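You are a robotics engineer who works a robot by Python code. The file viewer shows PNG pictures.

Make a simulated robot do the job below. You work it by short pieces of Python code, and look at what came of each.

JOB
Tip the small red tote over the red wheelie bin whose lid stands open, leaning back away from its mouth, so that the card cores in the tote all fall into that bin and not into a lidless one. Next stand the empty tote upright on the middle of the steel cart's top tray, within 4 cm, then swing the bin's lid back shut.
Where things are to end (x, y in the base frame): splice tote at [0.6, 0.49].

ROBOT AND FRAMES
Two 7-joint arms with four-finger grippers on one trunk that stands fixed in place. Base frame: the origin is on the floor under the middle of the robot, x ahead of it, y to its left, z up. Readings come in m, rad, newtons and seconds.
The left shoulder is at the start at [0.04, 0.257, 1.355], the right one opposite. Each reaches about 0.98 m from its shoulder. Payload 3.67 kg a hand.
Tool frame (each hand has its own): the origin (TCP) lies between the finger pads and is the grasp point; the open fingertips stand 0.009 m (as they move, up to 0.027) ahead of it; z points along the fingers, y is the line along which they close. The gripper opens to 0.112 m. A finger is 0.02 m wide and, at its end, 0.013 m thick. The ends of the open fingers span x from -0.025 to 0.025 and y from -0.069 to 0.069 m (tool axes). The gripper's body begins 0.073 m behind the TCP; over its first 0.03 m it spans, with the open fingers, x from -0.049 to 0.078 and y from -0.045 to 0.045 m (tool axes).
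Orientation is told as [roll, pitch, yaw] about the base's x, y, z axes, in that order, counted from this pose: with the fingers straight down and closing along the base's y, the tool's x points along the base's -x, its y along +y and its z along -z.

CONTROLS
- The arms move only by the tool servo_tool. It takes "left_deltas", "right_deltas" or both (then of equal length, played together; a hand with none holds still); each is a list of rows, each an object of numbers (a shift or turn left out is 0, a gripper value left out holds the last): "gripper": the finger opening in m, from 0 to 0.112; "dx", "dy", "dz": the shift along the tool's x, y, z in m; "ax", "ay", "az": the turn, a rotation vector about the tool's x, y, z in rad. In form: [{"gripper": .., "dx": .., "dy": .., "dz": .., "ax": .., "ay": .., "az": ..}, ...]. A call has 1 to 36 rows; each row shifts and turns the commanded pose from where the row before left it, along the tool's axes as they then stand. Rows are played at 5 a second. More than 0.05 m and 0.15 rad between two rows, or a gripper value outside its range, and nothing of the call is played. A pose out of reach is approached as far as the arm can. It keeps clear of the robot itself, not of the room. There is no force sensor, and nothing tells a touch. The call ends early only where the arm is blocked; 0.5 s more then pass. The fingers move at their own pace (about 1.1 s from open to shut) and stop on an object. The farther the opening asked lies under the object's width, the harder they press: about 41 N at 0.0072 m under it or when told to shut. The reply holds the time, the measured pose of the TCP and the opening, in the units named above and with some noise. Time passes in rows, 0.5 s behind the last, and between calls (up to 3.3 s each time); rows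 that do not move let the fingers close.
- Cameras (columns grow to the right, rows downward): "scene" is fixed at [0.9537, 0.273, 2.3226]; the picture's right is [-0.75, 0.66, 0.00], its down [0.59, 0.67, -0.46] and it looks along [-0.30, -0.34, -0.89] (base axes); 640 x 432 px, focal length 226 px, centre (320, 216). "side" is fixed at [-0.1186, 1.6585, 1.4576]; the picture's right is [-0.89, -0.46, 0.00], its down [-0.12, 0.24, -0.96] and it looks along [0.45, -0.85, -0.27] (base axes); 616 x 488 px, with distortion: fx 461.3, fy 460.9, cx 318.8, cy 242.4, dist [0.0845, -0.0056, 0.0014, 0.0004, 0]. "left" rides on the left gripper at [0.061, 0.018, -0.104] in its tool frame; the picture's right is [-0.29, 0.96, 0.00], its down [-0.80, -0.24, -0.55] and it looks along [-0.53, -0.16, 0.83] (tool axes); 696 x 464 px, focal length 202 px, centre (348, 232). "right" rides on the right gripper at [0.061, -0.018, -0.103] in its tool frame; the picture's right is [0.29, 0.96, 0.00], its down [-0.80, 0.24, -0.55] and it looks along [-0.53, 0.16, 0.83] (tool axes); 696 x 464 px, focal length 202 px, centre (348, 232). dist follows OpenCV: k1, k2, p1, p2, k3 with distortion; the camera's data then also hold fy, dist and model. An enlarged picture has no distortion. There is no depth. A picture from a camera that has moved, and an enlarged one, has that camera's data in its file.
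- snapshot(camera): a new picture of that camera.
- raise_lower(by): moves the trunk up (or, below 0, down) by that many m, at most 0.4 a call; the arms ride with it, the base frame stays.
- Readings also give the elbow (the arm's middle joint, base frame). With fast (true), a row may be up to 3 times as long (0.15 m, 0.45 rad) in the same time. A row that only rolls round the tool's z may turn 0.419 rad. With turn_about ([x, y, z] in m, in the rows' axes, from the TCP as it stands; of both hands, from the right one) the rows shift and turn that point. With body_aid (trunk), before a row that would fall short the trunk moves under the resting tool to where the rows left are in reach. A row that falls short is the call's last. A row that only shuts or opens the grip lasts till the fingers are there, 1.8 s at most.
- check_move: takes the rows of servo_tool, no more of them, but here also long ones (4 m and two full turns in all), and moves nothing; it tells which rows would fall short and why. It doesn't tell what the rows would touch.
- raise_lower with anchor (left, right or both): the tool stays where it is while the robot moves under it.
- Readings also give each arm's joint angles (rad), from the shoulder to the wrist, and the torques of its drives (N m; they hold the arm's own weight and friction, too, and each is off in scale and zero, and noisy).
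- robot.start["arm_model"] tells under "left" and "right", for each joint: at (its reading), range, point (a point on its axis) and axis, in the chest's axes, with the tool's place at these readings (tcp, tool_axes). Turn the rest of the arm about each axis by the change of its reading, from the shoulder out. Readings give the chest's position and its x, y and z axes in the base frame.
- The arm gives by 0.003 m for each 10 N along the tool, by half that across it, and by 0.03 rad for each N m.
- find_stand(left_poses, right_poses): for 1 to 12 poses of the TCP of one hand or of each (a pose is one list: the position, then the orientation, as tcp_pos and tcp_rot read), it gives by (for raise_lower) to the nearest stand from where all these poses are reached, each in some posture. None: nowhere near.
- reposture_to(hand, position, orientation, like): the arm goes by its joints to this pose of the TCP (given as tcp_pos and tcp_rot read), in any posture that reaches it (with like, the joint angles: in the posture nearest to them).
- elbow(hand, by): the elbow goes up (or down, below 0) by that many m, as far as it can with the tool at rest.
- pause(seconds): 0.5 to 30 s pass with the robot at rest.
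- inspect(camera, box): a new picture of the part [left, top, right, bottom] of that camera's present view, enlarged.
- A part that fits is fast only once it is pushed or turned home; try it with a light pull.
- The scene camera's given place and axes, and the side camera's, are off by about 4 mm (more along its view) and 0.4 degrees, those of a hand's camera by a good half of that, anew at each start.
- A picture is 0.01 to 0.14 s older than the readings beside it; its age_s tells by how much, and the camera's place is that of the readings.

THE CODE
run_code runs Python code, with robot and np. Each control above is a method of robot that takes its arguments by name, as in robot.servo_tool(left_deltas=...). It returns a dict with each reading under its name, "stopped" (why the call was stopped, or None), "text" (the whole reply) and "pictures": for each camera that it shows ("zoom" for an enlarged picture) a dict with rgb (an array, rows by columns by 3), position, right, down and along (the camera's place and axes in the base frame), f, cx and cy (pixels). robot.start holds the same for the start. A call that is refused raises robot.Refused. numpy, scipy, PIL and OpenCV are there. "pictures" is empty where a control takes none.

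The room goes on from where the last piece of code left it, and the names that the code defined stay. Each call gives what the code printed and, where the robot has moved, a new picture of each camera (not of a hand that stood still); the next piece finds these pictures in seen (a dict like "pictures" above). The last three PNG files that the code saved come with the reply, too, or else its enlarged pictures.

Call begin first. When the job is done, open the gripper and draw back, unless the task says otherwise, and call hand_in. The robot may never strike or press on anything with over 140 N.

Request:
begin()

```text
The code runs in /workdir/runs/start0.
time: 0.0
left_tcp_pos: [0.2959, 0.1926, 1.5843]
left_tcp_rot: [-0.003, 0.001, 0.001]
left_finger_gap: 0.1121
left_joint angles: [0.049, 2.443, 0.885, 1.792, -0.405, 1.922, -2.267]
left_joint torques: [6.96, 5.91, 5.79, -9.79, 0.04, -0.02, 0.09]
left_elbow: [0.0447, 0.4618, 1.64]
right_tcp_pos: [0.4034, -0.1505, 1.5839]
right_tcp_rot: [-0.001, 0.001, 0.0]
right_finger_gap: 0.1121
right_joint angles: [2.627, 0.632, -1.778, 1.536, -0.709, 2.011, -2.128]
right_joint torques: [14.53, -2.31, 7.9, -8.48, -0.15, 0.03, 0.16]
right_elbow: [0.196, -0.4391, 1.6145]
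trunk travel left (down, up): [-0.475, 0.039]
chest position: [0.0045, 0.0002, 1.3541]
chest axes: [[1.0, 0.0, -0.0029], [0.0, 1.0, -0.0002], [0.0029, 0.0002, 1.0]]
at 0 s; pictures: scene, right, left, side
```

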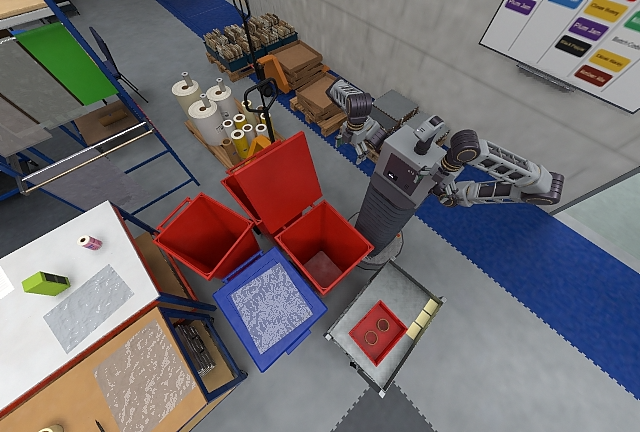

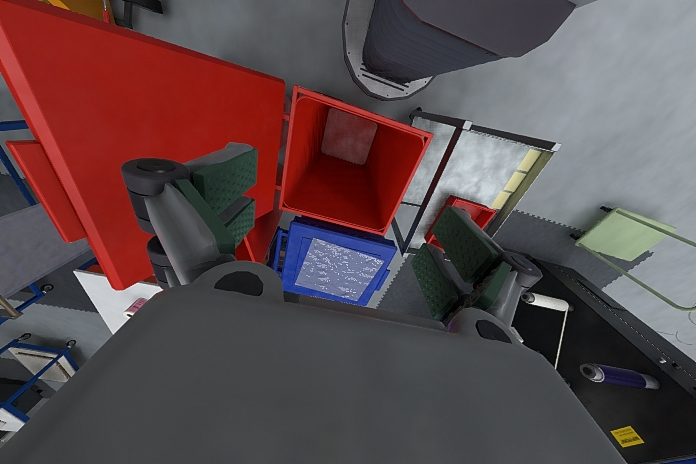

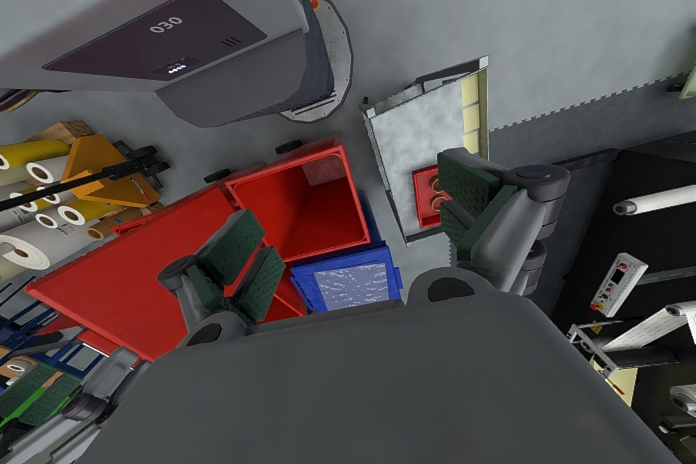

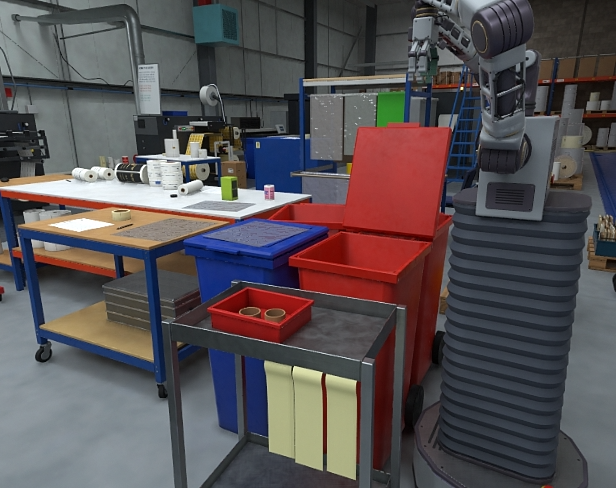

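```python
import numpy as np, json
from PIL import Image
print(robot.start.keys())
for k,v in robot.start['pictures'].items():
    print(k,{a:(b if a!='rgb' else b.shape) for a,b in v.items()})
print(robot.start['arm_model'])
r=robot.inspect(camera='scene',box=[310,250,460,400])
r2=robot.inspect(camera='side',box=[150,240,430,420])
r3=robot.inspect(camera='scene',box=[140,110,400,380])
print(r['text'])
```

```text
dict_keys(['stopped', 'text', 'time', 'left_tcp_pos', 'left_tcp_rot', 'left_finger_gap', 'left_joint angles', 'left_joint torques', 'left_elbow', 'right_tcp_pos', 'right_tcp_rot', 'right_finger_gap', 'right_joint angles', 'right_joint torques', 'right_elbow', 'trunk travel left (down, up)', 'chest position', 'chest axes', 'pictures', 'arm_model'])
scene {'position': array([0.9537, 0.273 , 2.3226]), 'right': array([-0.7523,  0.6588,  0.    ]), 'down': array([ 0.5865,  0.6697, -0.4557]), 'along': array([-0.3002, -0.3428, -0.8902]), 'f': 225.8, 'cx': 320.0, 'cy': 216.0, 'age_s': 0.028, 'rgb': (432, 640, 3)}
right {'position': array([ 0.3414, -0.1696,  1.6871]), 'right': array([-0.289 ,  0.9574,  0.0019]), 'down': array([0.7984, 0.2398, 0.5523]), 'along': array([ 0.5283,  0.1611, -0.8337]), 'f': 201.8, 'cx': 348.0, 'cy': 232.0, 'age_s': 0.038, 'rgb': (464, 696, 3)}
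left {'position': array([0.2353, 0.2096, 1.6888]), 'right': array([ 0.2859,  0.9582, -0.0014]), 'down': array([ 0.7971, -0.237 ,  0.5555]), 'along': array([ 0.5319, -0.16  , -0.8316]), 'f': 201.8, 'cx': 348.0, 'cy': 232.0, 'age_s': 0.025, 'rgb': (464, 696, 3)}
side {'position': array([-0.1186,  1.6585,  1.4576]), 'right': array([-0.8862, -0.4632,  0.    ]), 'down': array([-0.1234,  0.236 , -0.9639]), 'along': array([ 0.4465, -0.8542, -0.2663]), 'f': 461.3, 'cx': 318.8, 'cy': 242.4, 'fy': 460.9, 'dist': array([ 0.0845, -0.0056,  0.0014,  0.0004,  0.    ]), 'model': 'radial', 'age_s': 0.026, 'rgb': (488, 616, 3)}
{'left': {'at': [0.04939, 2.44381, 0.88418, 1.79193, -0.40561, 1.92178, -2.26736], 'range': [[-1.15192, 2.96706], [-0.40143, 2.56563], [-2.56563, 2.56563], [0.03491, 2.51327], [-2.86234, 2.86234], [-2.00713, 2.00713], [-3.00197, 3.00197]], 'point': [[0.0361, 0.1809, 0.0011], [0.0361, 0.2563, 0.0011], [0.0319, 0.3241, 0.0818], [0.0417, 0.4629, 0.2872], [0.1216, 0.387, 0.3596], [0.2849, 0.1916, 0.4543], [0.2852, 0.1916, 0.3993]], 'axis': [[0.0, -1.0, -0.0002], [0.9986, 0.0, 0.0522], [0.04, -0.6423, -0.7654], [0.7936, 0.4859, -0.3663], [-0.6011, 0.7192, -0.3484], [0.7663, 0.6424, 0.0039], [-0.0062, 0.0013, 1.0]], 'slides': [False, False, False, False, False, False, False], 'tcp': [0.2862, 0.1914, 0.2328], 'tool_axes': [[-1.0, -0.0011, -0.0062], [-0.0011, 1.0, -0.0013], [0.0062, -0.0013, -1.0]]}, 'right': {'at': [2.62707, 0.63163, -1.77779, 1.53554, -0.70808, 2.01027, -2.12703], 'range': [[-1.15192, 2.96706], [-0.40143, 2.56563], [-2.56563, 2.56563], [0.03491, 2.51327], [-2.86234, 2.86234], [-2.00713, 2.00713], [-3.00197, 3.00197]], 'point': [[0.0361, -0.1813, 0.001], [0.0361, -0.2568, 0.001], [0.0777, -0.319, 0.0752], [0.1899, -0.4388, 0.2613], [0.263, -0.3606, 0.3383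], [0.3922, -0.1518, 0.4546], [0.3925, -0.1518, 0.3996]], 'axis': [[0.0, -1.0, -0.0002], [0.872, 0.0001, -0.4896], [0.3951, -0.5906, 0.7036], [-0.7939, 0.1658, 0.585], [0.4758, 0.7684, 0.428], [-0.8493, 0.5279, -0.0036], [0.0045, 0.0004, -1.0]], 'slides': [False, False, False, False, False, False, False], 'tcp': [0.3932, -0.1517, 0.2331], 'tool_axes': [[-1.0, -0.0002, -0.0045], [-0.0002, 1.0, 0.0004], [0.0045, 0.0004, -1.0]]}}
2.88 times; it has an f, cx and cy of its own
at 0 s; pictures: 002_zoom.png, 003_zoom.png, 004_zoom.png
```

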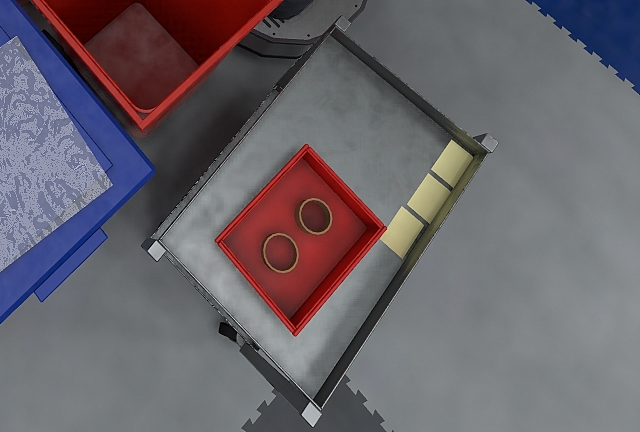

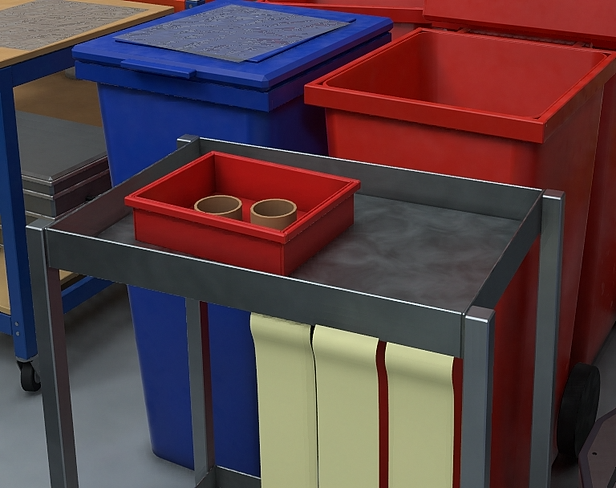

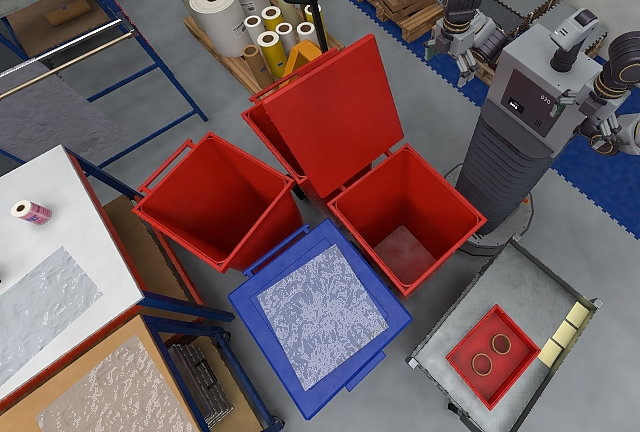

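```python
import cv2
from scipy.spatial.transform import Rotation as Rot
def ray(c,u,v):
    if 'dist' in c and c.get('dist') is not None and np.any(np.asarray(c['dist'])!=0):
        K=np.array([[c['f'],0,c['cx']],[0,c.get('fy',c['f']),c['cy']],[0,0,1]])
        p=cv2.undistortPoints(np.array([[[u,v]]],float),K,np.asarray(c['dist'],float))[0,0]
        x,y=p
    else:
        x=(u-c['cx'])/c['f']; y=(v-c['cy'])/c.get('fy',c['f'])
    d=np.asarray(c['right'])*x+np.asarray(c['down'])*y+np.asarray(c['along'])
    return np.asarray(c['position'],float), d/np.linalg.norm(d)
def tri(*obs):
    A=np.zeros((3,3));b=np.zeros(3);rs=[]
    for c,u,v in obs:
        o,d=ray(c,u,v);M=np.eye(3)-np.outer(d,d);A+=M;b+=M@o;rs.append((o,M))
    p=np.linalg.solve(A,b)
    return p,[round(float(np.linalg.norm(M@(p-o))),4) for o,M in rs]
def onz(c,u,v,z):
    o,d=ray(c,u,v);return o+d*(z-o[2])/d[2]
def proj(c,p):
    q=np.asarray(p,float)-c['position']
    x,y,z=q@c['right'],q@c['down'],q@c['along']
    x/=z;y/=z
    if 'dist' in c and c.get('dist') is not None:
        k1,k2,p1,p2,k3=c['dist'];r2=x*x+y*y;s=1+k1*r2+k2*r2*r2+k3*r2**3
        x,y=x*s+2*p1*x*y+p2*(r2+2*x*x),y*s+p1*(r2+2*y*y)+2*p2*x*y
    return np.array([c['cx']+c['f']*x,c['cy']+c.get('fy',c['f'])*y])
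np.set_printoptions(precision=4,suppress=True)
A=r['pictures']['zoom'];B=r2['pictures']['zoom'];C=r3['pictures']['zoom']
for c in (A,B,C): print({a:b for a,b in c.items() if a!='rgb'})
print('tote')
for a,b in [((306,145),(360,181)),((387,229),(284,235)),((296,336),(124,198)),((215,241),(213,152))]:
    print(tri((A,*a),(B,*b)))
print('cart')
for a,b in [((343,22),(553,193)),((490,142),(480,313)),((312,413),(39,224)),((156,250),(188,138))]:
    print(tri((A,*a),(B,*b)))
print('cores')
for a,b in [((315,215),(274,208)),((281,252),(218,204))]:
    print(tri((A,*a),(B,*b)))
print('bin')
for a,b in [((405,294),(305,86)),((486,220),(543,122))]:
    print(tri((C,*a),(B,*b)))
r4=robot.inspect(camera='side',box=[260,110,480,300])
r5=robot.inspect(camera='scene',box=[210,120,380,300])
D=r4['pictures']['zoom'];E=r5['pictures']['zoom']
```

```text
{'position': array([0.9537, 0.273 , 2.3226]), 'right': array([-0.7523,  0.6588,  0.    ]), 'down': array([ 0.5865,  0.6697, -0.4557]), 'along': array([-0.3002, -0.3428, -0.8902]), 'f': 650.3, 'cx': 132.8, 'cy': -97.9, 'age_s': 0.028}
{'position': array([-0.1186,  1.6585,  1.4576]), 'right': array([-0.8862, -0.4632,  0.    ]), 'down': array([-0.1234,  0.236 , -0.9639]), 'along': array([ 0.4465, -0.8542, -0.2663]), 'f': 1023.4, 'cx': 370.5, 'cy': 52.1, 'age_s': 0.026}
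{'position': array([0.9537, 0.273 , 2.3226]), 'right': array([-0.7523,  0.6588,  0.    ]), 'down': array([ 0.5865,  0.6697, -0.4557]), 'along': array([-0.3002, -0.3428, -0.8902]), 'f': 361.3, 'cx': 400.0, 'cy': 169.6, 'age_s': 0.028}
tote
(array([0.5642, 0.3873, 0.8562]), [0.0003, 0.0003])
(array([0.5628, 0.6023, 0.8586]), [0.0009, 0.0009])
(array([0.8349, 0.6043, 0.8577]), [0.0013, 0.0013])
(array([0.8363, 0.3889, 0.8552]), [0.0009, 0.0009])
cart
(array([0.2967, 0.2647, 0.8445]), [0.0033, 0.0033])
(array([0.2626, 0.6459, 0.8448]), [0.0031, 0.0031])
(array([0.8998, 0.7065, 0.8446]), [0.002, 0.002])
(array([0.9363, 0.3239, 0.8412]), [0.0001, 0.0001])
cores
(array([0.6486, 0.4935, 0.8368]), [0.0015, 0.0015])
(array([0.7486, 0.4952, 0.8232]), [0.0013, 0.0013])
bin
(array([0.8089, 0.1349, 0.9023]), [0.0031, 0.0031])
(array([0.3622, 0.1351, 0.9049]), [0.0008, 0.0008])
at 0 s; pictures: 005_zoom.png, 006_zoom.png
```

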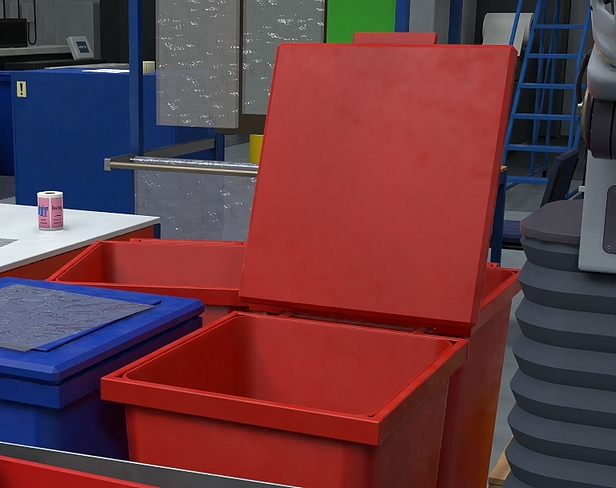

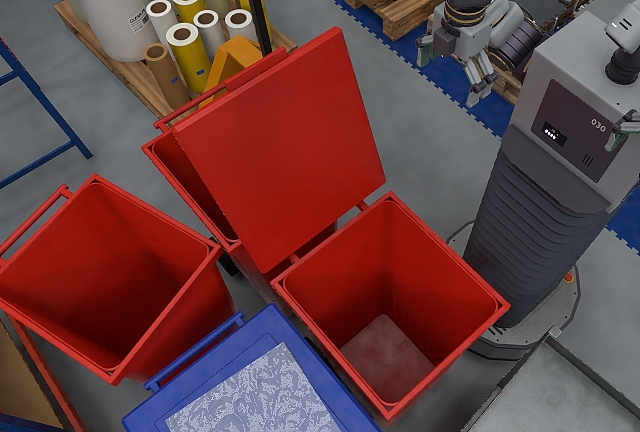

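```python
print('bin corners')
for a,b in [((389,421),(101,379)),((511,305),(379,423)),((391,191),(468,341)),((271,282),(235,311))]:
    print(tri((E,*a),(D,*b)))
print('lid')
for a,b in [((173,128),(277,44)),((339,27),(513,46)),((386,180),(472,323)),((261,272),(239,297))]:
    print(tri((E,*a),(D,*b)))
print('handle')
for a,b in [((224,81),(354,33)),((283,47),(436,33))]:
    print(tri((E,*a),(D,*b)))
# tote's bottom corners in side view
for uv,xy in [((284,275),(0.57,0.595)),((135,240),(0.828,0.597)),((353,222),(0.571,0.394))]:
    o,d=ray(B,*uv); t=(np.array(xy)-o[:2])@d[:2]/(d[:2]@d[:2]); print(o+t*d)
r6=robot.inspect(camera='side',box=[200,270,330,360])
r7=robot.inspect(camera='scene',box=[340,295,415,370])
r8=robot.inspect(camera='side',box=[340,110,460,200])
F=r6['pictures']['zoom'];G=r7['pictures']['zoom'];H=r8['pictures']['zoom']
```

```text
bin corners
(array([0.8097, 0.1427, 0.9033]), [0.0003, 0.0003])
(array([0.3579, 0.1378, 0.9037]), [0.0018, 0.0018])
(array([ 0.3601, -0.354 ,  0.9007]), [0.0005, 0.0005])
(array([ 0.8111, -0.354 ,  0.9019]), [0.0011, 0.0011])
lid
(array([ 0.8152, -0.5537,  1.3969]), [0.0043, 0.0043])
(array([ 0.3613, -0.5525,  1.3987]), [0.0025, 0.0025])
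(array([ 0.3594, -0.3796,  0.9285]), [0.0027, 0.0027])
(array([ 0.8173, -0.3872,  0.922 ]), [0.0002, 0.0002])
handle
(array([ 0.6663, -0.5729,  1.4182]), [0.0029, 0.0029])
(array([ 0.508 , -0.5701,  1.4188]), [0.0013, 0.0013])
[0.5701 0.595  0.7944]
[0.8278 0.5968 0.7894]
[0.5722 0.3947 0.79  ]
at 0 s; pictures: 007_zoom.png, 008_zoom.png, 009_zoom.png
```

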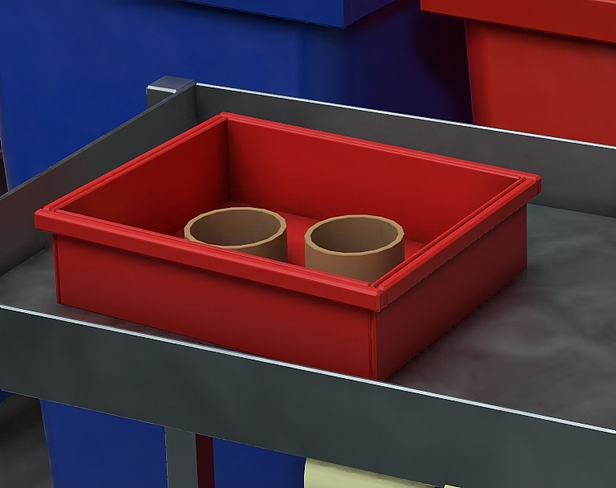

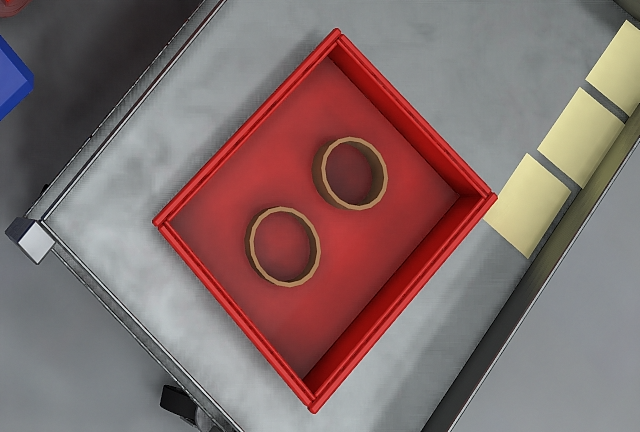

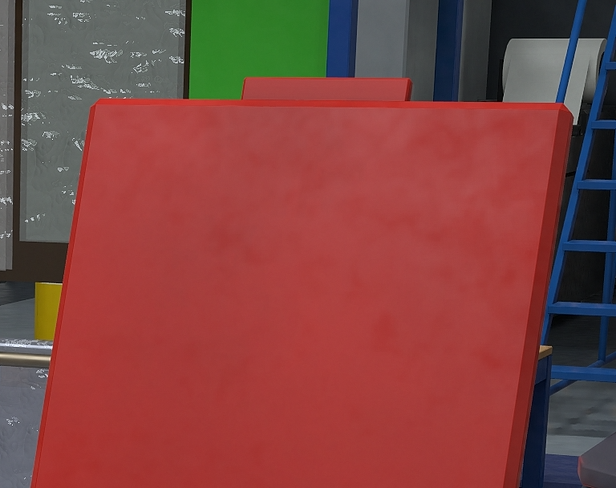

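```python
R0=np.diag([-1.,1,-1])
def rpy2R(e): return Rot.from_euler('xyz',e).as_matrix()@R0
def R2rpy(R): return Rot.from_matrix(R@R0).as_euler('xyz')
def Rx(a): return Rot.from_rotvec([a,0,0]).as_matrix()
def Ry(a): return Rot.from_rotvec([0,a,0]).as_matrix()
def Rz(a): return Rot.from_rotvec([0,0,a]).as_matrix()
AM=robot.start['arm_model']
state=dict(robot.start)
def fk(h,q,chest=None,axes=None):
    m=AM[h];R=np.eye(3);t=np.zeros(3);pts=[];axs=[]
    for i in range(7):
        p=np.array(m['point'][i]);a=np.array(m['axis'][i]);a=a/np.linalg.norm(a)
        pts.append(R@p+t);axs.append(R@a)
        Ri=Rot.from_rotvec(a*(q[i]-m['at'][i])).as_matrix()
        t=R@(p-Ri@p)+t;R=R@Ri
    tcp=R@np.array(m['tcp'])+t;Rt=R@np.array(m['tool_axes']).T
    c=np.array(state['chest position'] if chest is None else chest);Ax=np.array(state['chest axes'] if axes is None else axes).T
    return Ax@tcp+c,Ax@Rt,np.array([Ax@p+c for p in pts]),np.array([Ax@a for a in axs])
for h in ('left','right'):
    p,R,pts,_=fk(h,state[h+'_joint angles']);print(p,R2rpy(R),pts)
from scipy.optimize import least_squares
def ik(h,p,R,q0,chest=None,w=0.01):
    rg=np.array(AM[h]['range'])
    def f(q):
        pp,RR,_,_=fk(h,q,chest)
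        return np.r_[(pp-p)*3,Rot.from_matrix(RR@R.T).as_rotvec(),w*(q-q0)]
    s=least_squares(f,np.clip(q0,rg[:,0]+0.051,rg[:,1]-0.051),bounds=(rg[:,0]+0.05,rg[:,1]-0.05))
    return s.x,np.linalg.norm(s.fun[:6])
def pose(p,R): return [float(x) for x in p]+[float(x) for x in R2rpy(R)]
for yaw in (0,np.pi):
  for tilt in (0,0.5):
    Rg=Ry(-tilt)@Rz(yaw)@R0
    P=[pose([0.70,0.394,0.83],Rg),pose([0.70,0.394,1.0],Rg),pose([0.585,-0.1,1.12],Rg)]+[pose([0.585,y,1.18],Rx(-a)@Rg) for y,a in((-0.15,0.8),(-0.1,1.57),(0,2.4))]
    try:
        print(yaw,tilt,robot.find_stand(left_poses=P)['text'])
    except Exception as e: print(e)
```

```text
[0.2912 0.1916 1.5861] [-0.0024 -0.0028  0.0006] [[0.0406 0.1811 1.3551]
 [0.0406 0.2565 1.355 ]
 [0.0367 0.3244 1.4357]
 [0.0471 0.4634 1.6409]
 [0.1272 0.3875 1.7132]
 [0.2906 0.1921 1.8076]
 [0.2907 0.192  1.7526]]
[ 0.3984 -0.1518  1.5859] [-0.001  -0.0017  0.0007] [[ 0.0406 -0.1811  1.355 ]
 [ 0.0406 -0.2566  1.355 ]
 [ 0.0824 -0.3188  1.4291]
 [ 0.1951 -0.4387  1.6149]
 [ 0.2685 -0.3604  1.6916]
 [ 0.3981 -0.1516  1.8074]
 [ 0.3982 -0.1517  1.7524]]
0 0 by: -0.1
0 0.5 by: -0.1
3.141592653589793 0 by: -0.1
3.141592653589793 0.5 by: -0.1
at 0 s; pictures: scene, side
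```

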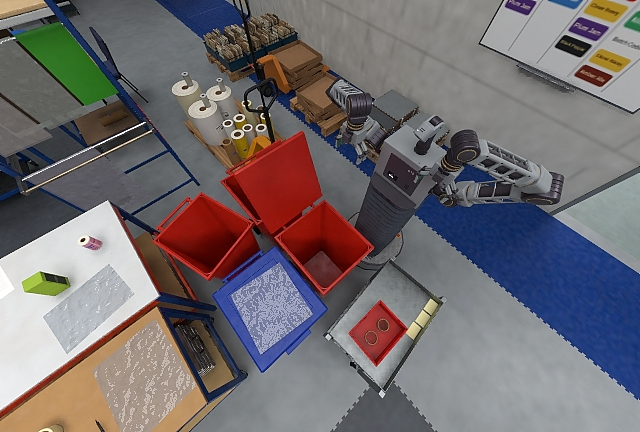

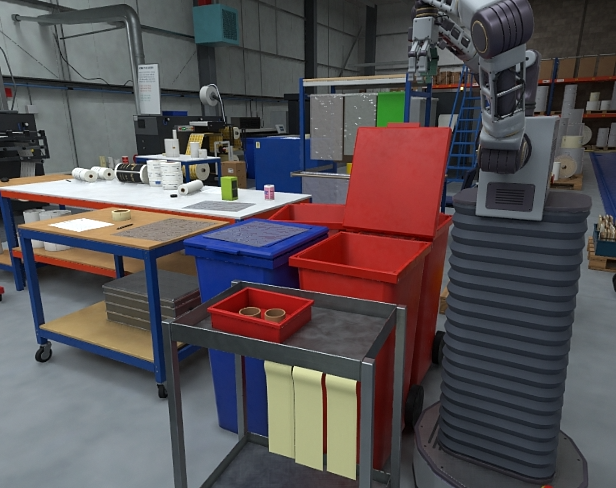

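```python
from scipy.spatial.transform import Slerp
def interp(p0,R0_,p1,R1,dl=0.04,da=0.12):
    p0=np.array(p0,float);p1=np.array(p1,float)
    rv=Rot.from_matrix(R1@R0_.T).as_rotvec()
    n=max(1,int(np.ceil(max(np.linalg.norm(p1-p0)/dl,np.linalg.norm(rv)/da))))
    return [(p0+(p1-p0)*k/n,Rot.from_rotvec(rv*k/n).as_matrix()@R0_) for k in range(1,n+1)]
def sim(h,W,q,chest,verbose=True):
    p,R,_,_=fk(h,q,chest)
    for p1,R1 in W:
        me=0
        for pp,RR in interp(p,R,p1,R1,0.06,0.2):
            q,e=ik(h,pp,RR,q,chest);me=max(me,e)
        p,R=p1,R1
        _,_,pts,_=fk(h,q,chest)
        if verbose: print('  err %.3f'%me,np.round(q,2),'elb',np.round(pts[3],2),'wr',np.round(pts[5],2))
    return q
ch=np.array(state['chest position'])+[0,0,-0.15]
for yaw in (0,np.pi):
  for tilt in (0,0.5):
    print(yaw,tilt)
    Rg=Ry(-tilt)@Rz(yaw)@R0
    W=[([0.55,0.4,1.2],R0)]
    if yaw: W+=[([0.55,0.4,1.2],Rz(-np.pi/2)@R0)]
    W+=[([0.70,0.394,1.0],Rg),([0.70,0.394,0.83],Rg),([0.65,0.394,1.1],Rg),([0.585,-0.15,1.15],Rg)]+[([0.585,y,1.2],Rx(-a)@Rg) for y,a in((-0.17,0.8),(-0.15,1.57),(-0.03,2.4))]
    sim('left',W,np.array(state['left_joint angles']),ch)
```

```text
0 0
  err 0.000 [-0.45  2.25  0.57  1.6  -0.97  1.57 -2.78] elb [0.17 0.52 1.41] wr [0.55 0.4  1.42]
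  err 0.000 [-1.09  2.52  0.68  1.1  -0.93  1.27 -2.94] elb [0.32 0.45 1.32] wr [0.7  0.39 1.22]
  err 0.178 [-1.1   2.52  0.4   1.34 -0.86  0.83 -2.91] elb [0.31 0.45 1.31] wr [0.64 0.4  1.08]
  err 0.080 [-0.79  2.46  0.56  1.31 -0.88  1.36 -2.9 ] elb [0.26 0.46 1.39] wr [0.65 0.39 1.32]
  err 0.618 [-1.1   2.52  1.41  1.87 -1.2   1.25 -1.93] elb [0.31 0.44 1.34] wr [0.48 0.07 1.35]
  err 0.535 [-1.1   2.52  1.34  1.8  -0.78  0.71 -2.18] elb [0.31 0.44 1.34] wr [0.52 0.09 1.34]
  err 0.306 [-1.1   2.52  1.22  1.79  0.15  0.41 -2.95] elb [0.32 0.44 1.33] wr [0.53 0.1  1.29]
  err 0.891 [-1.1   2.23  1.21  1.76  0.55  0.73 -2.95] elb [0.26 0.52 1.3 ] wr [0.56 0.25 1.3 ]
0 0.5
  err 0.000 [-0.45  2.25  0.57  1.6  -0.97  1.57 -2.78] elb [0.17 0.52 1.41] wr [0.55 0.4  1.42]
  err 0.000 [-0.84  2.3   0.51  1.6  -1.37  0.69 -2.57] elb [0.24 0.51 1.35] wr [0.59 0.39 1.19]
  err 0.009 [-1.1   2.52  0.31  1.5  -1.41  0.29 -2.37] elb [0.31 0.45 1.31] wr [0.59 0.39 1.03]
  err 0.000 [-0.47  2.31  0.32  1.76 -1.2   0.78 -2.63] elb [0.18 0.51 1.41] wr [0.54 0.39 1.29]
  err 0.528 [-1.1   2.52  1.42  2.02 -1.69  1.16 -1.73] elb [0.31 0.44 1.34] wr [0.43 0.05 1.33]
  err 0.453 [-1.1   2.52  1.38  1.97 -1.68  0.6  -1.38] elb [0.31 0.44 1.34] wr [0.45 0.06 1.32]
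  err 0.224 [-1.1   2.52  1.24  1.97 -2.81  0.18  0.04] elb [0.32 0.44 1.33] wr [0.47 0.07 1.27]
  err 0.785 [-1.1   2.13  1.36  2.17 -2.81  0.21  0.45] elb [0.23 0.54 1.3 ] wr [0.43 0.19 1.32]
3.141592653589793 0
  err 0.000 [-0.45  2.25  0.57  1.6  -0.97  1.57 -2.78] elb [0.17 0.52 1.41] wr [0.55 0.4  1.42]
  err 0.911 [-1.1   2.11  1.6   2.14 -1.3   1.93 -2.95] elb [0.23 0.54 1.3 ] wr [0.4 0.2 1.4]
  err 1.070 [-1.05  2.52  0.11  0.88 -2.81 -1.39 -2.95] elb [0.31 0.46 1.32] wr [0.66 0.6  1.19]
  err 1.119 [-1.1   2.52  0.09  1.2  -2.81 -0.91 -2.95] elb [0.31 0.46 1.31] wr [0.62 0.54 1.06]
  err 1.099 [-0.91  2.52  0.07  0.85 -2.81 -1.6  -2.95] elb [0.29 0.46 1.36] wr [0.65 0.61 1.29]
  err 1.155 [-0.46  2.52  0.59  2.2  -2.81 -0.4  -2.95] elb [0.2  0.45 1.46] wr [0.43 0.17 1.28]
  err 0.995 [-0.71  2.52  0.86  1.98 -2.81 -0.43 -2.95] elb [0.25 0.44 1.42] wr [0.48 0.13 1.3 ]
  err 0.443 [-1.1   2.52  1.21  1.77 -2.81 -0.44 -2.95] elb [0.32 0.44 1.33] wr [0.54 0.11 1.28]
  err 0.891 [-1.1   2.23  1.21  1.76 -2.6  -0.73 -2.95] elb [0.26 0.52 1.3 ] wr [0.56 0.25 1.3 ]
3.141592653589793 0.5
  err 0.000 [-0.45  2.25  0.57  1.6  -0.97  1.57 -2.78] elb [0.17 0.52 1.41] wr [0.55 0.4  1.42]
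  err 0.911 [-1.1   2.11  1.6   2.14 -1.3   1.93 -2.95] elb [0.23 0.54 1.3 ] wr [0.4 0.2 1.4]
  err 1.131 [-0.67  2.52  0.03  1.61 -2.81 -0.39 -2.95] elb [0.24 0.46 1.41] wr [0.57 0.46 1.18]
  err 1.150 [-0.96  2.52  0.1   1.64 -2.81 -0.05 -2.95] elb [0.29 0.46 1.34] wr [0.55 0.43 1.03]
  err 1.140 [-0.44  2.52 -0.03  1.66 -2.81 -0.58 -2.95] elb [0.19 0.46 1.45] wr [0.55 0.47 1.27]
  err 1.157 [-0.31  2.52  0.59  2.39 -2.81  0.04 -2.95] elb [0.16 0.45 1.48] wr [0.35 0.16 1.29]
  err 0.991 [-0.61  2.52  0.84  2.17 -2.81  0.08 -2.95] elb [0.23 0.44 1.44] wr [0.41 0.12 1.3 ]
  err 0.408 [-1.08  2.52  1.24  1.99 -2.81  0.22 -2.95] elb [0.31 0.44 1.34] wr [0.46 0.07 1.28]
  err 0.785 [-1.1   2.13  1.36  2.17 -2.81  0.21 -2.69] elb [0.23 0.54 1.3 ] wr [0.43 0.19 1.32]
at 0 s; pictures: none, as the robot has not moved
```

```python
rng=np.random.default_rng(0)
def margin(h,q):
    rg=np.array(AM[h]['range']);return float(np.min(np.minimum(q-rg[:,0],rg[:,1]-q)))
def postures(h,p,R,chest,n=25):
    rg=np.array(AM[h]['range']);out=[]
    for i in range(n):
        q0=rng.uniform(rg[:,0],rg[:,1]); q0[1]=rng.uniform(0,1.2);q0[0]=rng.uniform(0,1.8);q0[2]=rng.uniform(-1.2,1.2)
        q,e=ik(h,np.array(p),R,q0,chest,w=0.002)
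        if e<0.005: out.append(q)
    return out
import time;t0=time.time()
for yaw in (0,np.pi):
  for tilt in (0,0.5):
    Rg=Ry(-tilt)@Rz(yaw)@R0
    print(yaw,tilt)
    for q in postures('left',[0.7,0.394,1.0],Rg,ch,8):
        print('  ',np.round(q,2),round(margin('left',q),2),np.round(fk('left',q,ch)[2][3],2))
print(time.time()-t0)
```

```text
0 0
   [ 1.34 -0.33  1.11  1.1   1.95  1.8   2.46] 0.07 [0.38 0.17 1.14]
   [ 1.79 -0.35  1.92  1.1   1.26  1.43  2.45] 0.05 [0.38 0.16 1.27]
   [ 1.1   0.58 -0.57  1.1   0.84 -1.96  0.17] 0.05 [0.32 0.43 1.09]
   [ 1.15  0.63 -0.7   1.1  -2.18  1.91 -2.93] 0.07 [0.32 0.45 1.11]
   [ 1.1   0.58 -0.57  1.1   0.84 -1.96  0.17] 0.05 [0.32 0.43 1.09]
   [ 1.45  0.78 -1.32  1.1  -1.72  1.68 -2.84] 0.16 [0.31 0.48 1.18]
   [ 1.17 -0.21  0.76  1.1  -0.84 -1.96 -0.58] 0.05 [0.37 0.21 1.09]
0 0.5
   [ 2.19 -0.35  2.43  1.6   1.45  0.75  1.99] 0.05 [0.33 0.16 1.38]
   [-0.87  2.26  0.57  1.6  -1.42  0.73 -2.56] 0.28 [0.24 0.52 1.34]
   [ 1.57  1.11 -1.59  1.6   1.31 -1.11  0.56] 0.89 [0.23 0.56 1.2 ]
   [ 0.66  0.52 -0.12  1.6   0.53 -1.7   0.12] 0.31 [0.26 0.43 0.98]
   [ 0.81  0.86 -0.53  1.6   0.89 -1.49  0.37] 0.52 [0.24 0.51 1.06]
   [ 0.78  0.82 -0.48  1.6  -2.29  1.52 -2.8 ] 0.2 [0.24 0.5  1.05]
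3.141592653589793 0
   [ 1.3   0.74 -1.03  1.11  1.22 -1.79 -2.87] 0.14 [0.31 0.47 1.15]
   [ 1.17 -0.21  0.76  1.1   2.3   1.96 -0.58] 0.05 [0.37 0.21 1.09]
   [ 1.18  0.67 -0.78  1.11  1.03 -1.88 -2.91] 0.09 [0.32 0.46 1.12]
   [ 1.17 -0.21  0.76  1.1  -0.84 -1.96  2.56] 0.05 [0.37 0.21 1.09]
   [ 1.4  -0.35  1.22  1.1  -1.29 -1.75  2.44] 0.05 [0.38 0.16 1.16]
   [ 1.1   0.58 -0.57  1.1  -2.3   1.96  0.17] 0.05 [0.32 0.43 1.09]
3.141592653589793 0.5
   [ 0.81 -0.2   0.52  1.6   2.81  1.77 -0.53] 0.05 [0.31 0.2  0.99]
   [ 0.92 -0.35  0.71  1.6  -0.53 -1.7   2.46] 0.05 [0.32 0.16 1.02]
   [ 1.4   1.1  -1.38  1.6  -1.89  1.18  0.54] 0.83 [0.23 0.56 1.18]
   [ 0.81 -0.2   0.52  1.6   2.81  1.77 -0.53] 0.05 [0.31 0.2  0.99]
   [ 0.77  0.8  -0.44  1.6  -2.31  1.53  0.33] 0.47 [0.24 0.5  1.04]
   [-0.72  2.52  0.23  1.6  -1.03  0.5   0.44] 0.05 [0.26 0.46 1.4 ]
   [ 0.79 -0.16  0.48  1.6  -0.28 -1.78  2.65] 0.23 [0.31 0.21 0.98]
9.79045295715332
at 0 s; pictures: none, as the robot has not moved
```

```python
for tilt in (0.35,0.6):
  for yaw,q0 in ((0,[1.2,1.0,-1.1,1.5,1.1,-1.3,0.5]),(np.pi,[1.2,1.0,-1.1,1.5,-2.0,1.3,0.5])):
    Rg=Ry(-tilt)@Rz(yaw)@R0
    q,e=ik('left',np.array([0.7,0.394,1.0]),Rg,np.array(q0),ch)
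    print(tilt,yaw)
    W=[([0.70,0.394,1.0],Rg),([0.70,0.394,0.83],Rg),([0.65,0.394,1.1],Rg),([0.585,-0.15,1.1],Rg)]+[([0.585,y,z],Rx(-a)@Rg) for y,z,a in((-0.17,1.15,0.8),(-0.15,1.17,1.57),(-0.03,1.17,2.4))]
    sim('left',W,q,ch)
```

```text
0.35 0
  err 0.000 [ 1.23  0.98 -1.09  1.48  1.22 -1.43  0.43] elb [0.25 0.53 1.15] wr [0.62 0.39 1.21]
  err 0.000 [ 1.02  0.93 -1.17  1.38  1.12 -1.14  0.44] elb [0.25 0.52 1.09] wr [0.62 0.39 1.04]
  err 0.000 [ 1.33  1.07 -1.01  1.64  1.3  -1.61  0.48] elb [0.23 0.55 1.18] wr [0.57 0.39 1.31]
  err 0.000 [ 1.51 -0.03 -1.25  1.34  1.09 -1.77  1.25] elb [0.39 0.22 1.19] wr [ 0.51 -0.15  1.31]
  err 0.000 [ 1.21  0.2  -0.95  1.68  1.09 -1.27  1.39] elb [0.37 0.3  1.1 ] wr [ 0.51 -0.02  1.29]
  err 0.000 [ 0.75  0.27 -0.73  1.83  1.24 -0.63  1.21] elb [0.29 0.33 0.97] wr [0.51 0.06 1.17]
  err 0.000 [ 0.21 -0.17 -0.23  1.78  2.11 -0.77  0.22] elb [0.14 0.19 0.87] wr [0.51 0.11 1.02]
0.35 3.141592653589793
  err 0.000 [ 1.24  0.98 -1.1   1.48 -1.92  1.42  0.44] elb [0.25 0.53 1.15] wr [0.62 0.39 1.21]
  err 0.000 [ 1.03  0.93 -1.18  1.37 -2.02  1.13  0.44] elb [0.25 0.52 1.09] wr [0.62 0.39 1.04]
  err 0.000 [ 1.33  1.08 -1.02  1.64 -1.84  1.61  0.49] elb [0.23 0.55 1.18] wr [0.57 0.39 1.31]
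  err 0.000 [ 1.52 -0.03 -1.26  1.34 -2.05  1.77  1.26] elb [0.39 0.22 1.2 ] wr [ 0.51 -0.15  1.31]
  err 0.000 [ 1.21  0.21 -0.96  1.68 -2.05  1.26  1.4 ] elb [0.37 0.3  1.1 ] wr [ 0.51 -0.02  1.3 ]
  err 0.000 [ 0.76  0.28 -0.74  1.83 -1.9   0.62  1.21] elb [0.29 0.33 0.97] wr [0.51 0.06 1.17]
  err 0.000 [ 0.21 -0.16 -0.23  1.78 -1.03  0.77  0.22] elb [0.14 0.19 0.87] wr [0.51 0.11 1.02]
0.6 0
  err 0.000 [ 1.14  1.11 -1.08  1.67  1.09 -1.16  0.55] elb [0.21 0.56 1.14] wr [0.57 0.39 1.18]
  err 0.000 [ 0.94  1.04 -1.18  1.54  0.92 -0.87  0.62] elb [0.21 0.54 1.09] wr [0.57 0.39 1.01]
  err 0.000 [ 1.23  1.22 -0.99  1.83  1.2  -1.34  0.57] elb [0.19 0.58 1.17] wr [0.52 0.39 1.28]
  err 0.000 [ 1.46  0.01 -1.28  1.52  0.84 -1.75  1.33] elb [0.39 0.23 1.18] wr [ 0.46 -0.15  1.28]
  err 0.000 [ 1.18  0.21 -1.01  1.8   0.76 -1.26  1.6 ] elb [0.37 0.3  1.09] wr [ 0.46 -0.04  1.28]
  err 0.000 [ 0.72  0.27 -0.8   1.95  0.6  -0.62  1.77] elb [0.29 0.33 0.96] wr [0.46 0.03 1.17]
  err 0.000 [ 0.4   0.37 -0.69  1.94  0.75  0.26  1.92] elb [0.19 0.36 0.91] wr [0.46 0.09 1.04]
0.6 3.141592653589793
  err 0.000 [ 1.14  1.11 -1.09  1.67 -2.05  1.16  0.55] elb [0.21 0.56 1.14] wr [0.57 0.39 1.18]
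  err 0.000 [ 0.94  1.04 -1.19  1.54 -2.22  0.87  0.62] elb [0.21 0.54 1.09] wr [0.57 0.39 1.01]
  err 0.000 [ 1.24  1.22 -1.    1.83 -1.94  1.34  0.57] elb [0.19 0.58 1.17] wr [0.52 0.39 1.28]
  err 0.000 [ 1.47  0.01 -1.28  1.52 -2.3   1.75  1.34] elb [0.39 0.23 1.18] wr [ 0.46 -0.15  1.28]
  err 0.000 [ 1.18  0.21 -1.01  1.8  -2.38  1.26  1.6 ] elb [0.37 0.3  1.09] wr [ 0.46 -0.04  1.28]
  err 0.000 [ 0.73  0.27 -0.8   1.95 -2.54  0.61  1.77] elb [0.29 0.33 0.96] wr [0.46 0.03 1.17]
  err 0.000 [ 0.4   0.36 -0.69  1.94 -2.39 -0.26  1.92] elb [0.19 0.36 0.9 ] wr [0.46 0.09 1.04]
at 0 s; pictures: none, as the robot has not moved
```

```python
def upd(r):
    global state
    for k,v in r.items():
        if k not in('pictures',): state[k]=v
    return r
def cur(h): return np.array(state[h+'_tcp_pos']),rpy2R(state[h+'_tcp_rot'])
Rg=Ry(-0.35)@Rz(np.pi)@R0
p1=np.array([0.66,0.42,1.25])
q,e=ik('left',p1,Rg,np.array([1.24,0.98,-1.1,1.48,-1.92,1.42,0.44]));print(q,e)
try:
    r=upd(robot.reposture_to(hand='left',position=p1.tolist(),orientation=R2rpy(Rg).tolist(),like=q.tolist()))
    print(r['text'])
except robot.Refused as ex: print('refused',ex)
```

```text
[ 1.3432  1.0817 -1.0285  1.5749 -1.8302  1.5914  0.4181] 2.7531018554846517e-05
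time: 6.4
left_tcp_pos: [0.6595, 0.421, 1.2509]
left_tcp_rot: [0.004, 0.352, -3.141]
left_finger_gap: 0.1121
left_joint angles: [1.333, 1.093, -1.009, 1.597, -1.829, 1.599, 0.426]
left_joint torques: [22.17, 4.76, 13.92, 1.73, -0.11, -0.51, 0.11]
left_elbow: [0.227, 0.5592, 1.3255]
right_tcp_pos: [0.404, -0.1493, 1.5852]
right_tcp_rot: [-0.001, 0.001, 0.0]
right_finger_gap: 0.1121
right_joint angles: [2.632, 0.632, -1.78, 1.538, -0.703, 2.009, -2.126]
right_joint torques: [14.4, -2.09, 8.23, -8.61, -0.12, 0.05, 0.22]
right_elbow: [0.1902, -0.4385, 1.6168]
trunk travel left (down, up): [-0.475, 0.039]
chest position: [0.0061, 0.0019, 1.3552]
chest axes: [[1.0, 0.0, -0.0042], [0.0, 1.0, -0.001], [0.0042, 0.001, 1.0]]
at 6 s; pictures: scene, left, side
```

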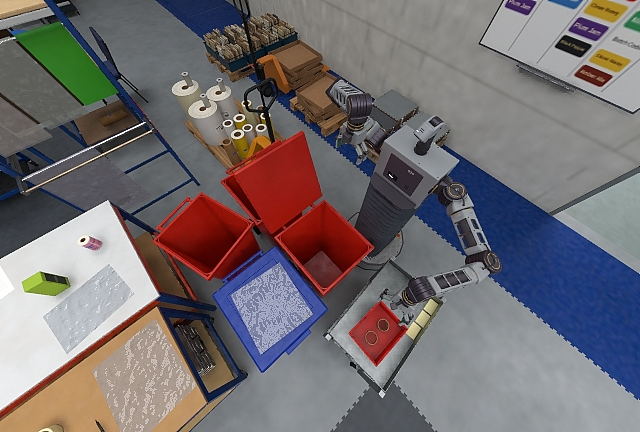

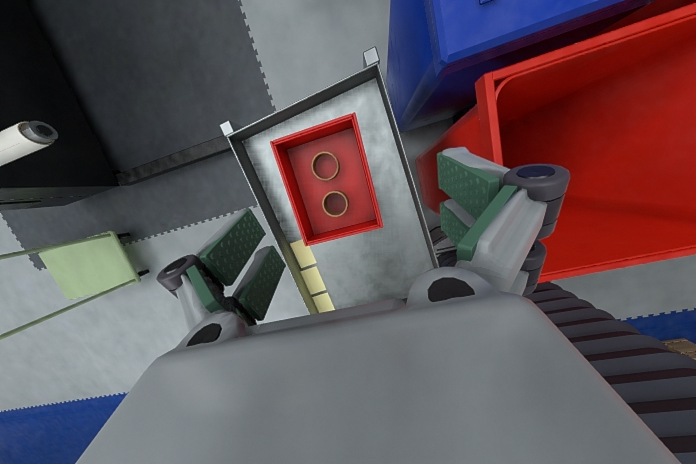

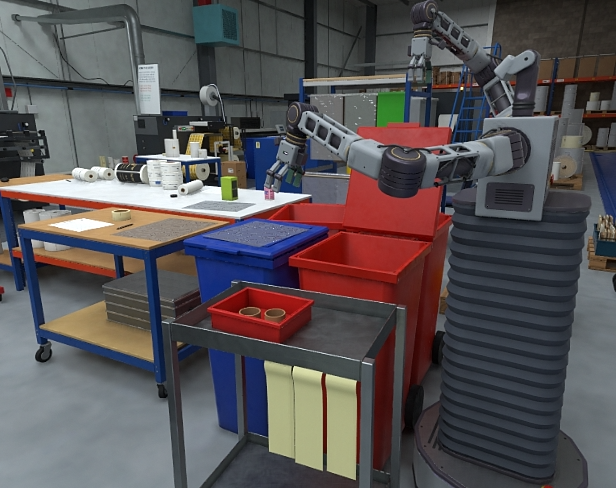

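```python
L1=seen['left']
def rows_for(h,W,dl=0.04,da=0.12,start=None):
    p,R=cur(h) if start is None else start
    rows=[]
    for w in W:
        p1,R1=np.array(w[0],float),w[1]
        for pp,RR in interp(p,R,p1,R1,dl,da):
            d=R.T@(pp-p);a=Rot.from_matrix(R.T@RR).as_rotvec()
            row=dict(dx=float(d[0]),dy=float(d[1]),dz=float(d[2]),ax=float(a[0]),ay=float(a[1]),az=float(a[2]))
            if len(w)>2 and w[2] is not None: row['gripper']=float(w[2])
            rows.append(row);p,R=pp,RR
    return rows
def show(h):
    print(h,'t',state['time'],'pos',state[h+'_tcp_pos'],'rot',state[h+'_tcp_rot'],'gap',state[h+'_finger_gap'],'\n   q',state[h+'_joint angles'],'tau',state[h+'_joint torques'],'elb',state[h+'_elbow'],'chest',state['chest position'],'stopped',state['stopped'])
def move(h,W,dl=0.04,da=0.12,**kw):
    rows=rows_for(h,W,dl,da)
    for i in range(0,len(rows),36):
        r=upd(robot.servo_tool(**{h+'_deltas':rows[i:i+36]},**kw))
        if r['stopped']: print('STOPPED',r['text']);break
    show(h);return r
def grip(h,g,n=1):
    r=upd(robot.servo_tool(**{h+'_deltas':[{'gripper':g}]+[{}]*(n-1)}));show(h);return r
def check(h,W,dl=0.04,da=0.12):
    r=robot.check_move(**{h+'_deltas':rows_for(h,W,dl,da)});print(r['text']);return r
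r=upd(robot.raise_lower(by=-0.14));show('left')
r=move('left',[([0.69,0.394,0.95],Rg,0.06)])
z=robot.inspect(camera='left',box=[150,40,520,330])
```

```text
left t 8.7 pos [0.6598, 0.4211, 1.1086] rot [0.004, 0.352, -3.141] gap 0.1121 
   q [1.335, 1.091, -1.012, 1.593, -1.827, 1.597, 0.428] tau [21.82, 4.56, 13.61, 1.74, -0.18, -0.66, 0.07] elb [0.225, 0.5579, 1.186] chest [0.0051, 0.0002, 1.2139] stopped None
left t 10.9 pos [0.6913, 0.3926, 0.9507] rot [-0.001, 0.343, -3.142] gap 0.0593 
   q [1.136, 1.005, -1.105, 1.522, -1.958, 1.339, 0.466] tau [24.03, 6.85, 14.25, 2.46, -0.12, -0.47, 0.05] elb [0.239, 0.5365, 1.1387] chest [0.0055, 0.0, 1.2139] stopped None
at 11 s; pictures: scene, right, left, side, 019_zoom.png
```

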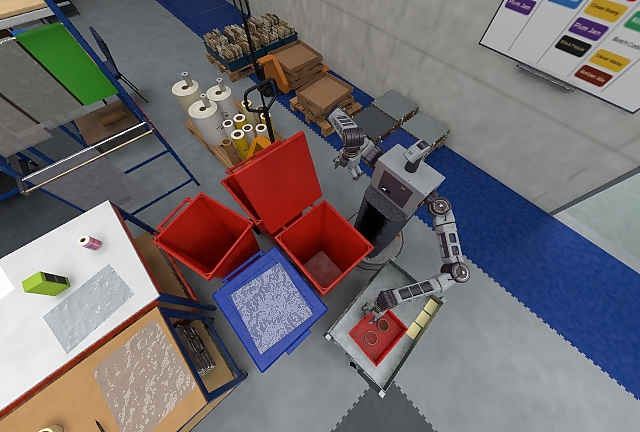

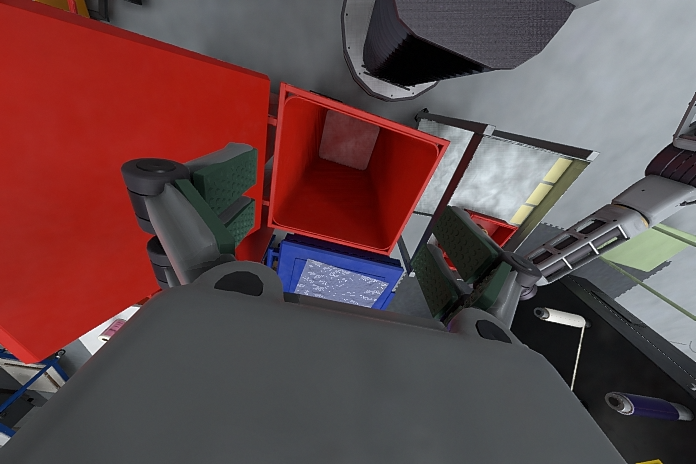

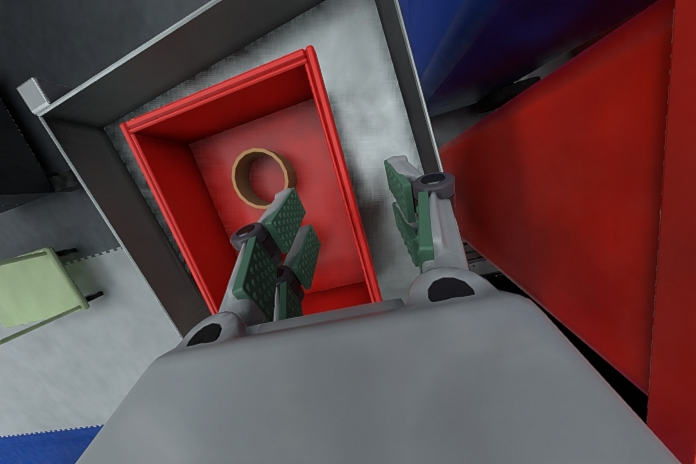

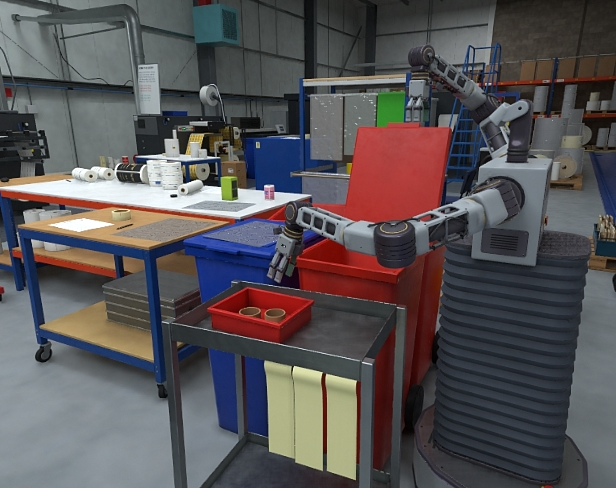

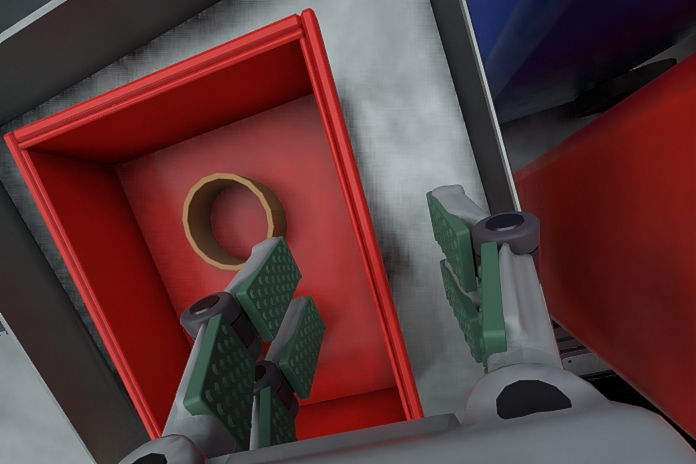

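```python
Z=z['pictures']['zoom'];L2=seen['left']
print('far-right outer',tri((Z,313,9),(L1,355,113)),tri((Z,313,9),(G,152,224)),tri((Z,313,9),(F,222,112)))
print('far-left outer',tri((Z,4,135),(L1,271,142)),tri((Z,4,135),(G,313,414)),tri((Z,4,135),(F,35,212)))
for uv in [(313,9),(424,415),(301,38),(404,415),(355,260),(374,255),(4,135)]:
    print(uv,onz(Z,*uv,0.857))
for uv in [(355,113),(383,226),(306,245),(271,142)]:
    print(uv,onz(L1,*uv,0.857))
# inner floor corners
for uv,xy in [((313,96),(0.826,0.400)),((118,165),(0.826,0.592)),((395,388),(0.574,0.399))]:
    o,d=ray(Z,*uv);print([np.round(onz(Z,*uv,zz),4) for zz in (0.785,0.79,0.795)])
print('core',tri((Z,227,222),(L1,325,166)),tri((Z,227,222),(G,283,247)))
```

```text
far-right outer (array([0.832 , 0.3936, 0.8651]), [0.0001, 0.0001]) (array([0.8385, 0.392 , 0.8537]), [0.0025, 0.0025]) (array([0.8345, 0.3938, 0.8596]), [0.0007, 0.0007])
far-left outer (array([0.8317, 0.6026, 0.8665]), [0.0007, 0.0007]) (array([0.8349, 0.6025, 0.8648]), [0.0023, 0.0023]) (array([0.8339, 0.6071, 0.861 ]), [0.0016, 0.0016])
(313, 9) [0.8367 0.3943 0.857 ]
(424, 415) [0.5765 0.3935 0.857 ]
(301, 38) [0.826  0.4051 0.857 ]
(404, 415) [0.5796 0.4077 0.857 ]
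(355, 260) [0.6979 0.4107 0.857 ]
(374, 255) [0.6978 0.3978 0.857 ]
(4, 135) [0.838  0.6132 0.857 ]
(355, 113) [0.8343 0.3936 0.857 ]
(383, 226) [0.5617 0.3929 0.857 ]
(306, 245) [0.5618 0.6061 0.857 ]
(271, 142) [0.8338 0.6066 0.857 ]
[array([0.8249, 0.4185, 0.785 ]), array([0.8229, 0.4178, 0.79  ]), array([0.821, 0.417, 0.795])]
[array([0.8272, 0.6015, 0.785 ]), array([0.8251, 0.5976, 0.79  ]), array([0.8231, 0.5936, 0.795 ])]
[array([0.5645, 0.4199, 0.785 ]), array([0.5671, 0.4191, 0.79  ]), array([0.5697, 0.4183, 0.795 ])]
core (array([0.7472, 0.4988, 0.8328]), [0.0007, 0.0007]) (array([0.7498, 0.4944, 0.8368]), [0.0034, 0.0034])
at 11 s; pictures: none, as the robot has not moved
```

```python
p,R=cur('left')
def on_tool_y(c,u,v,y):
    o,d=ray(c,u,v);o=R.T@(o-p);d=R.T@d;return o+d*(y-o[1])/d[1]
for uv in [(281,238),(301,275),(265,340),(236,295),(309,297),(325,328),(304,398),(275,362),(218,315),(255,368),(250,445),(198,395)]:
    print(uv,on_tool_y(Z,*uv,-0.0297))
r=grip('left',0.014)
z=robot.inspect(camera='left',box=[230,100,500,330])
z2=robot.inspect(camera='side',box=[240,210,340,300])
```

```text
(281, 238) [ 0.0243 -0.0297  0.0173]
(301, 275) [ 0.0058 -0.0297  0.02  ]
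(265, 340) [ 0.0107 -0.0297 -0.0294]
(236, 295) [ 0.0272 -0.0297 -0.0299]
(309, 297) [-0.0042 -0.0297  0.0174]
(325, 328) [-0.0232 -0.0297  0.0189]
(304, 398) [-0.0176 -0.0297 -0.0277]
(275, 362) [ 0.0032 -0.0297 -0.031 ]
(218, 315) [ 0.0283 -0.0297 -0.0407]
(255, 368) [ 0.0101 -0.0297 -0.0404]
(250, 445) [ 0.0019 -0.0297 -0.0578]
(198, 395) [ 0.022  -0.0297 -0.0595]
left t 11.8 pos [0.6908, 0.3927, 0.9502] rot [-0.005, 0.348, 3.14] gap 0.0141 
   q [1.134, 1.009, -1.105, 1.527, -1.965, 1.335, 0.469] tau [23.25, 6.92, 14.08, 2.91, -0.19, -0.58, 0.1] elb [0.2361, 0.5417, 1.136] chest [0.0054, 0.0, 1.2139] stopped None
at 12 s; pictures: scene, left, side, 022_zoom.png, 023_zoom.png
```

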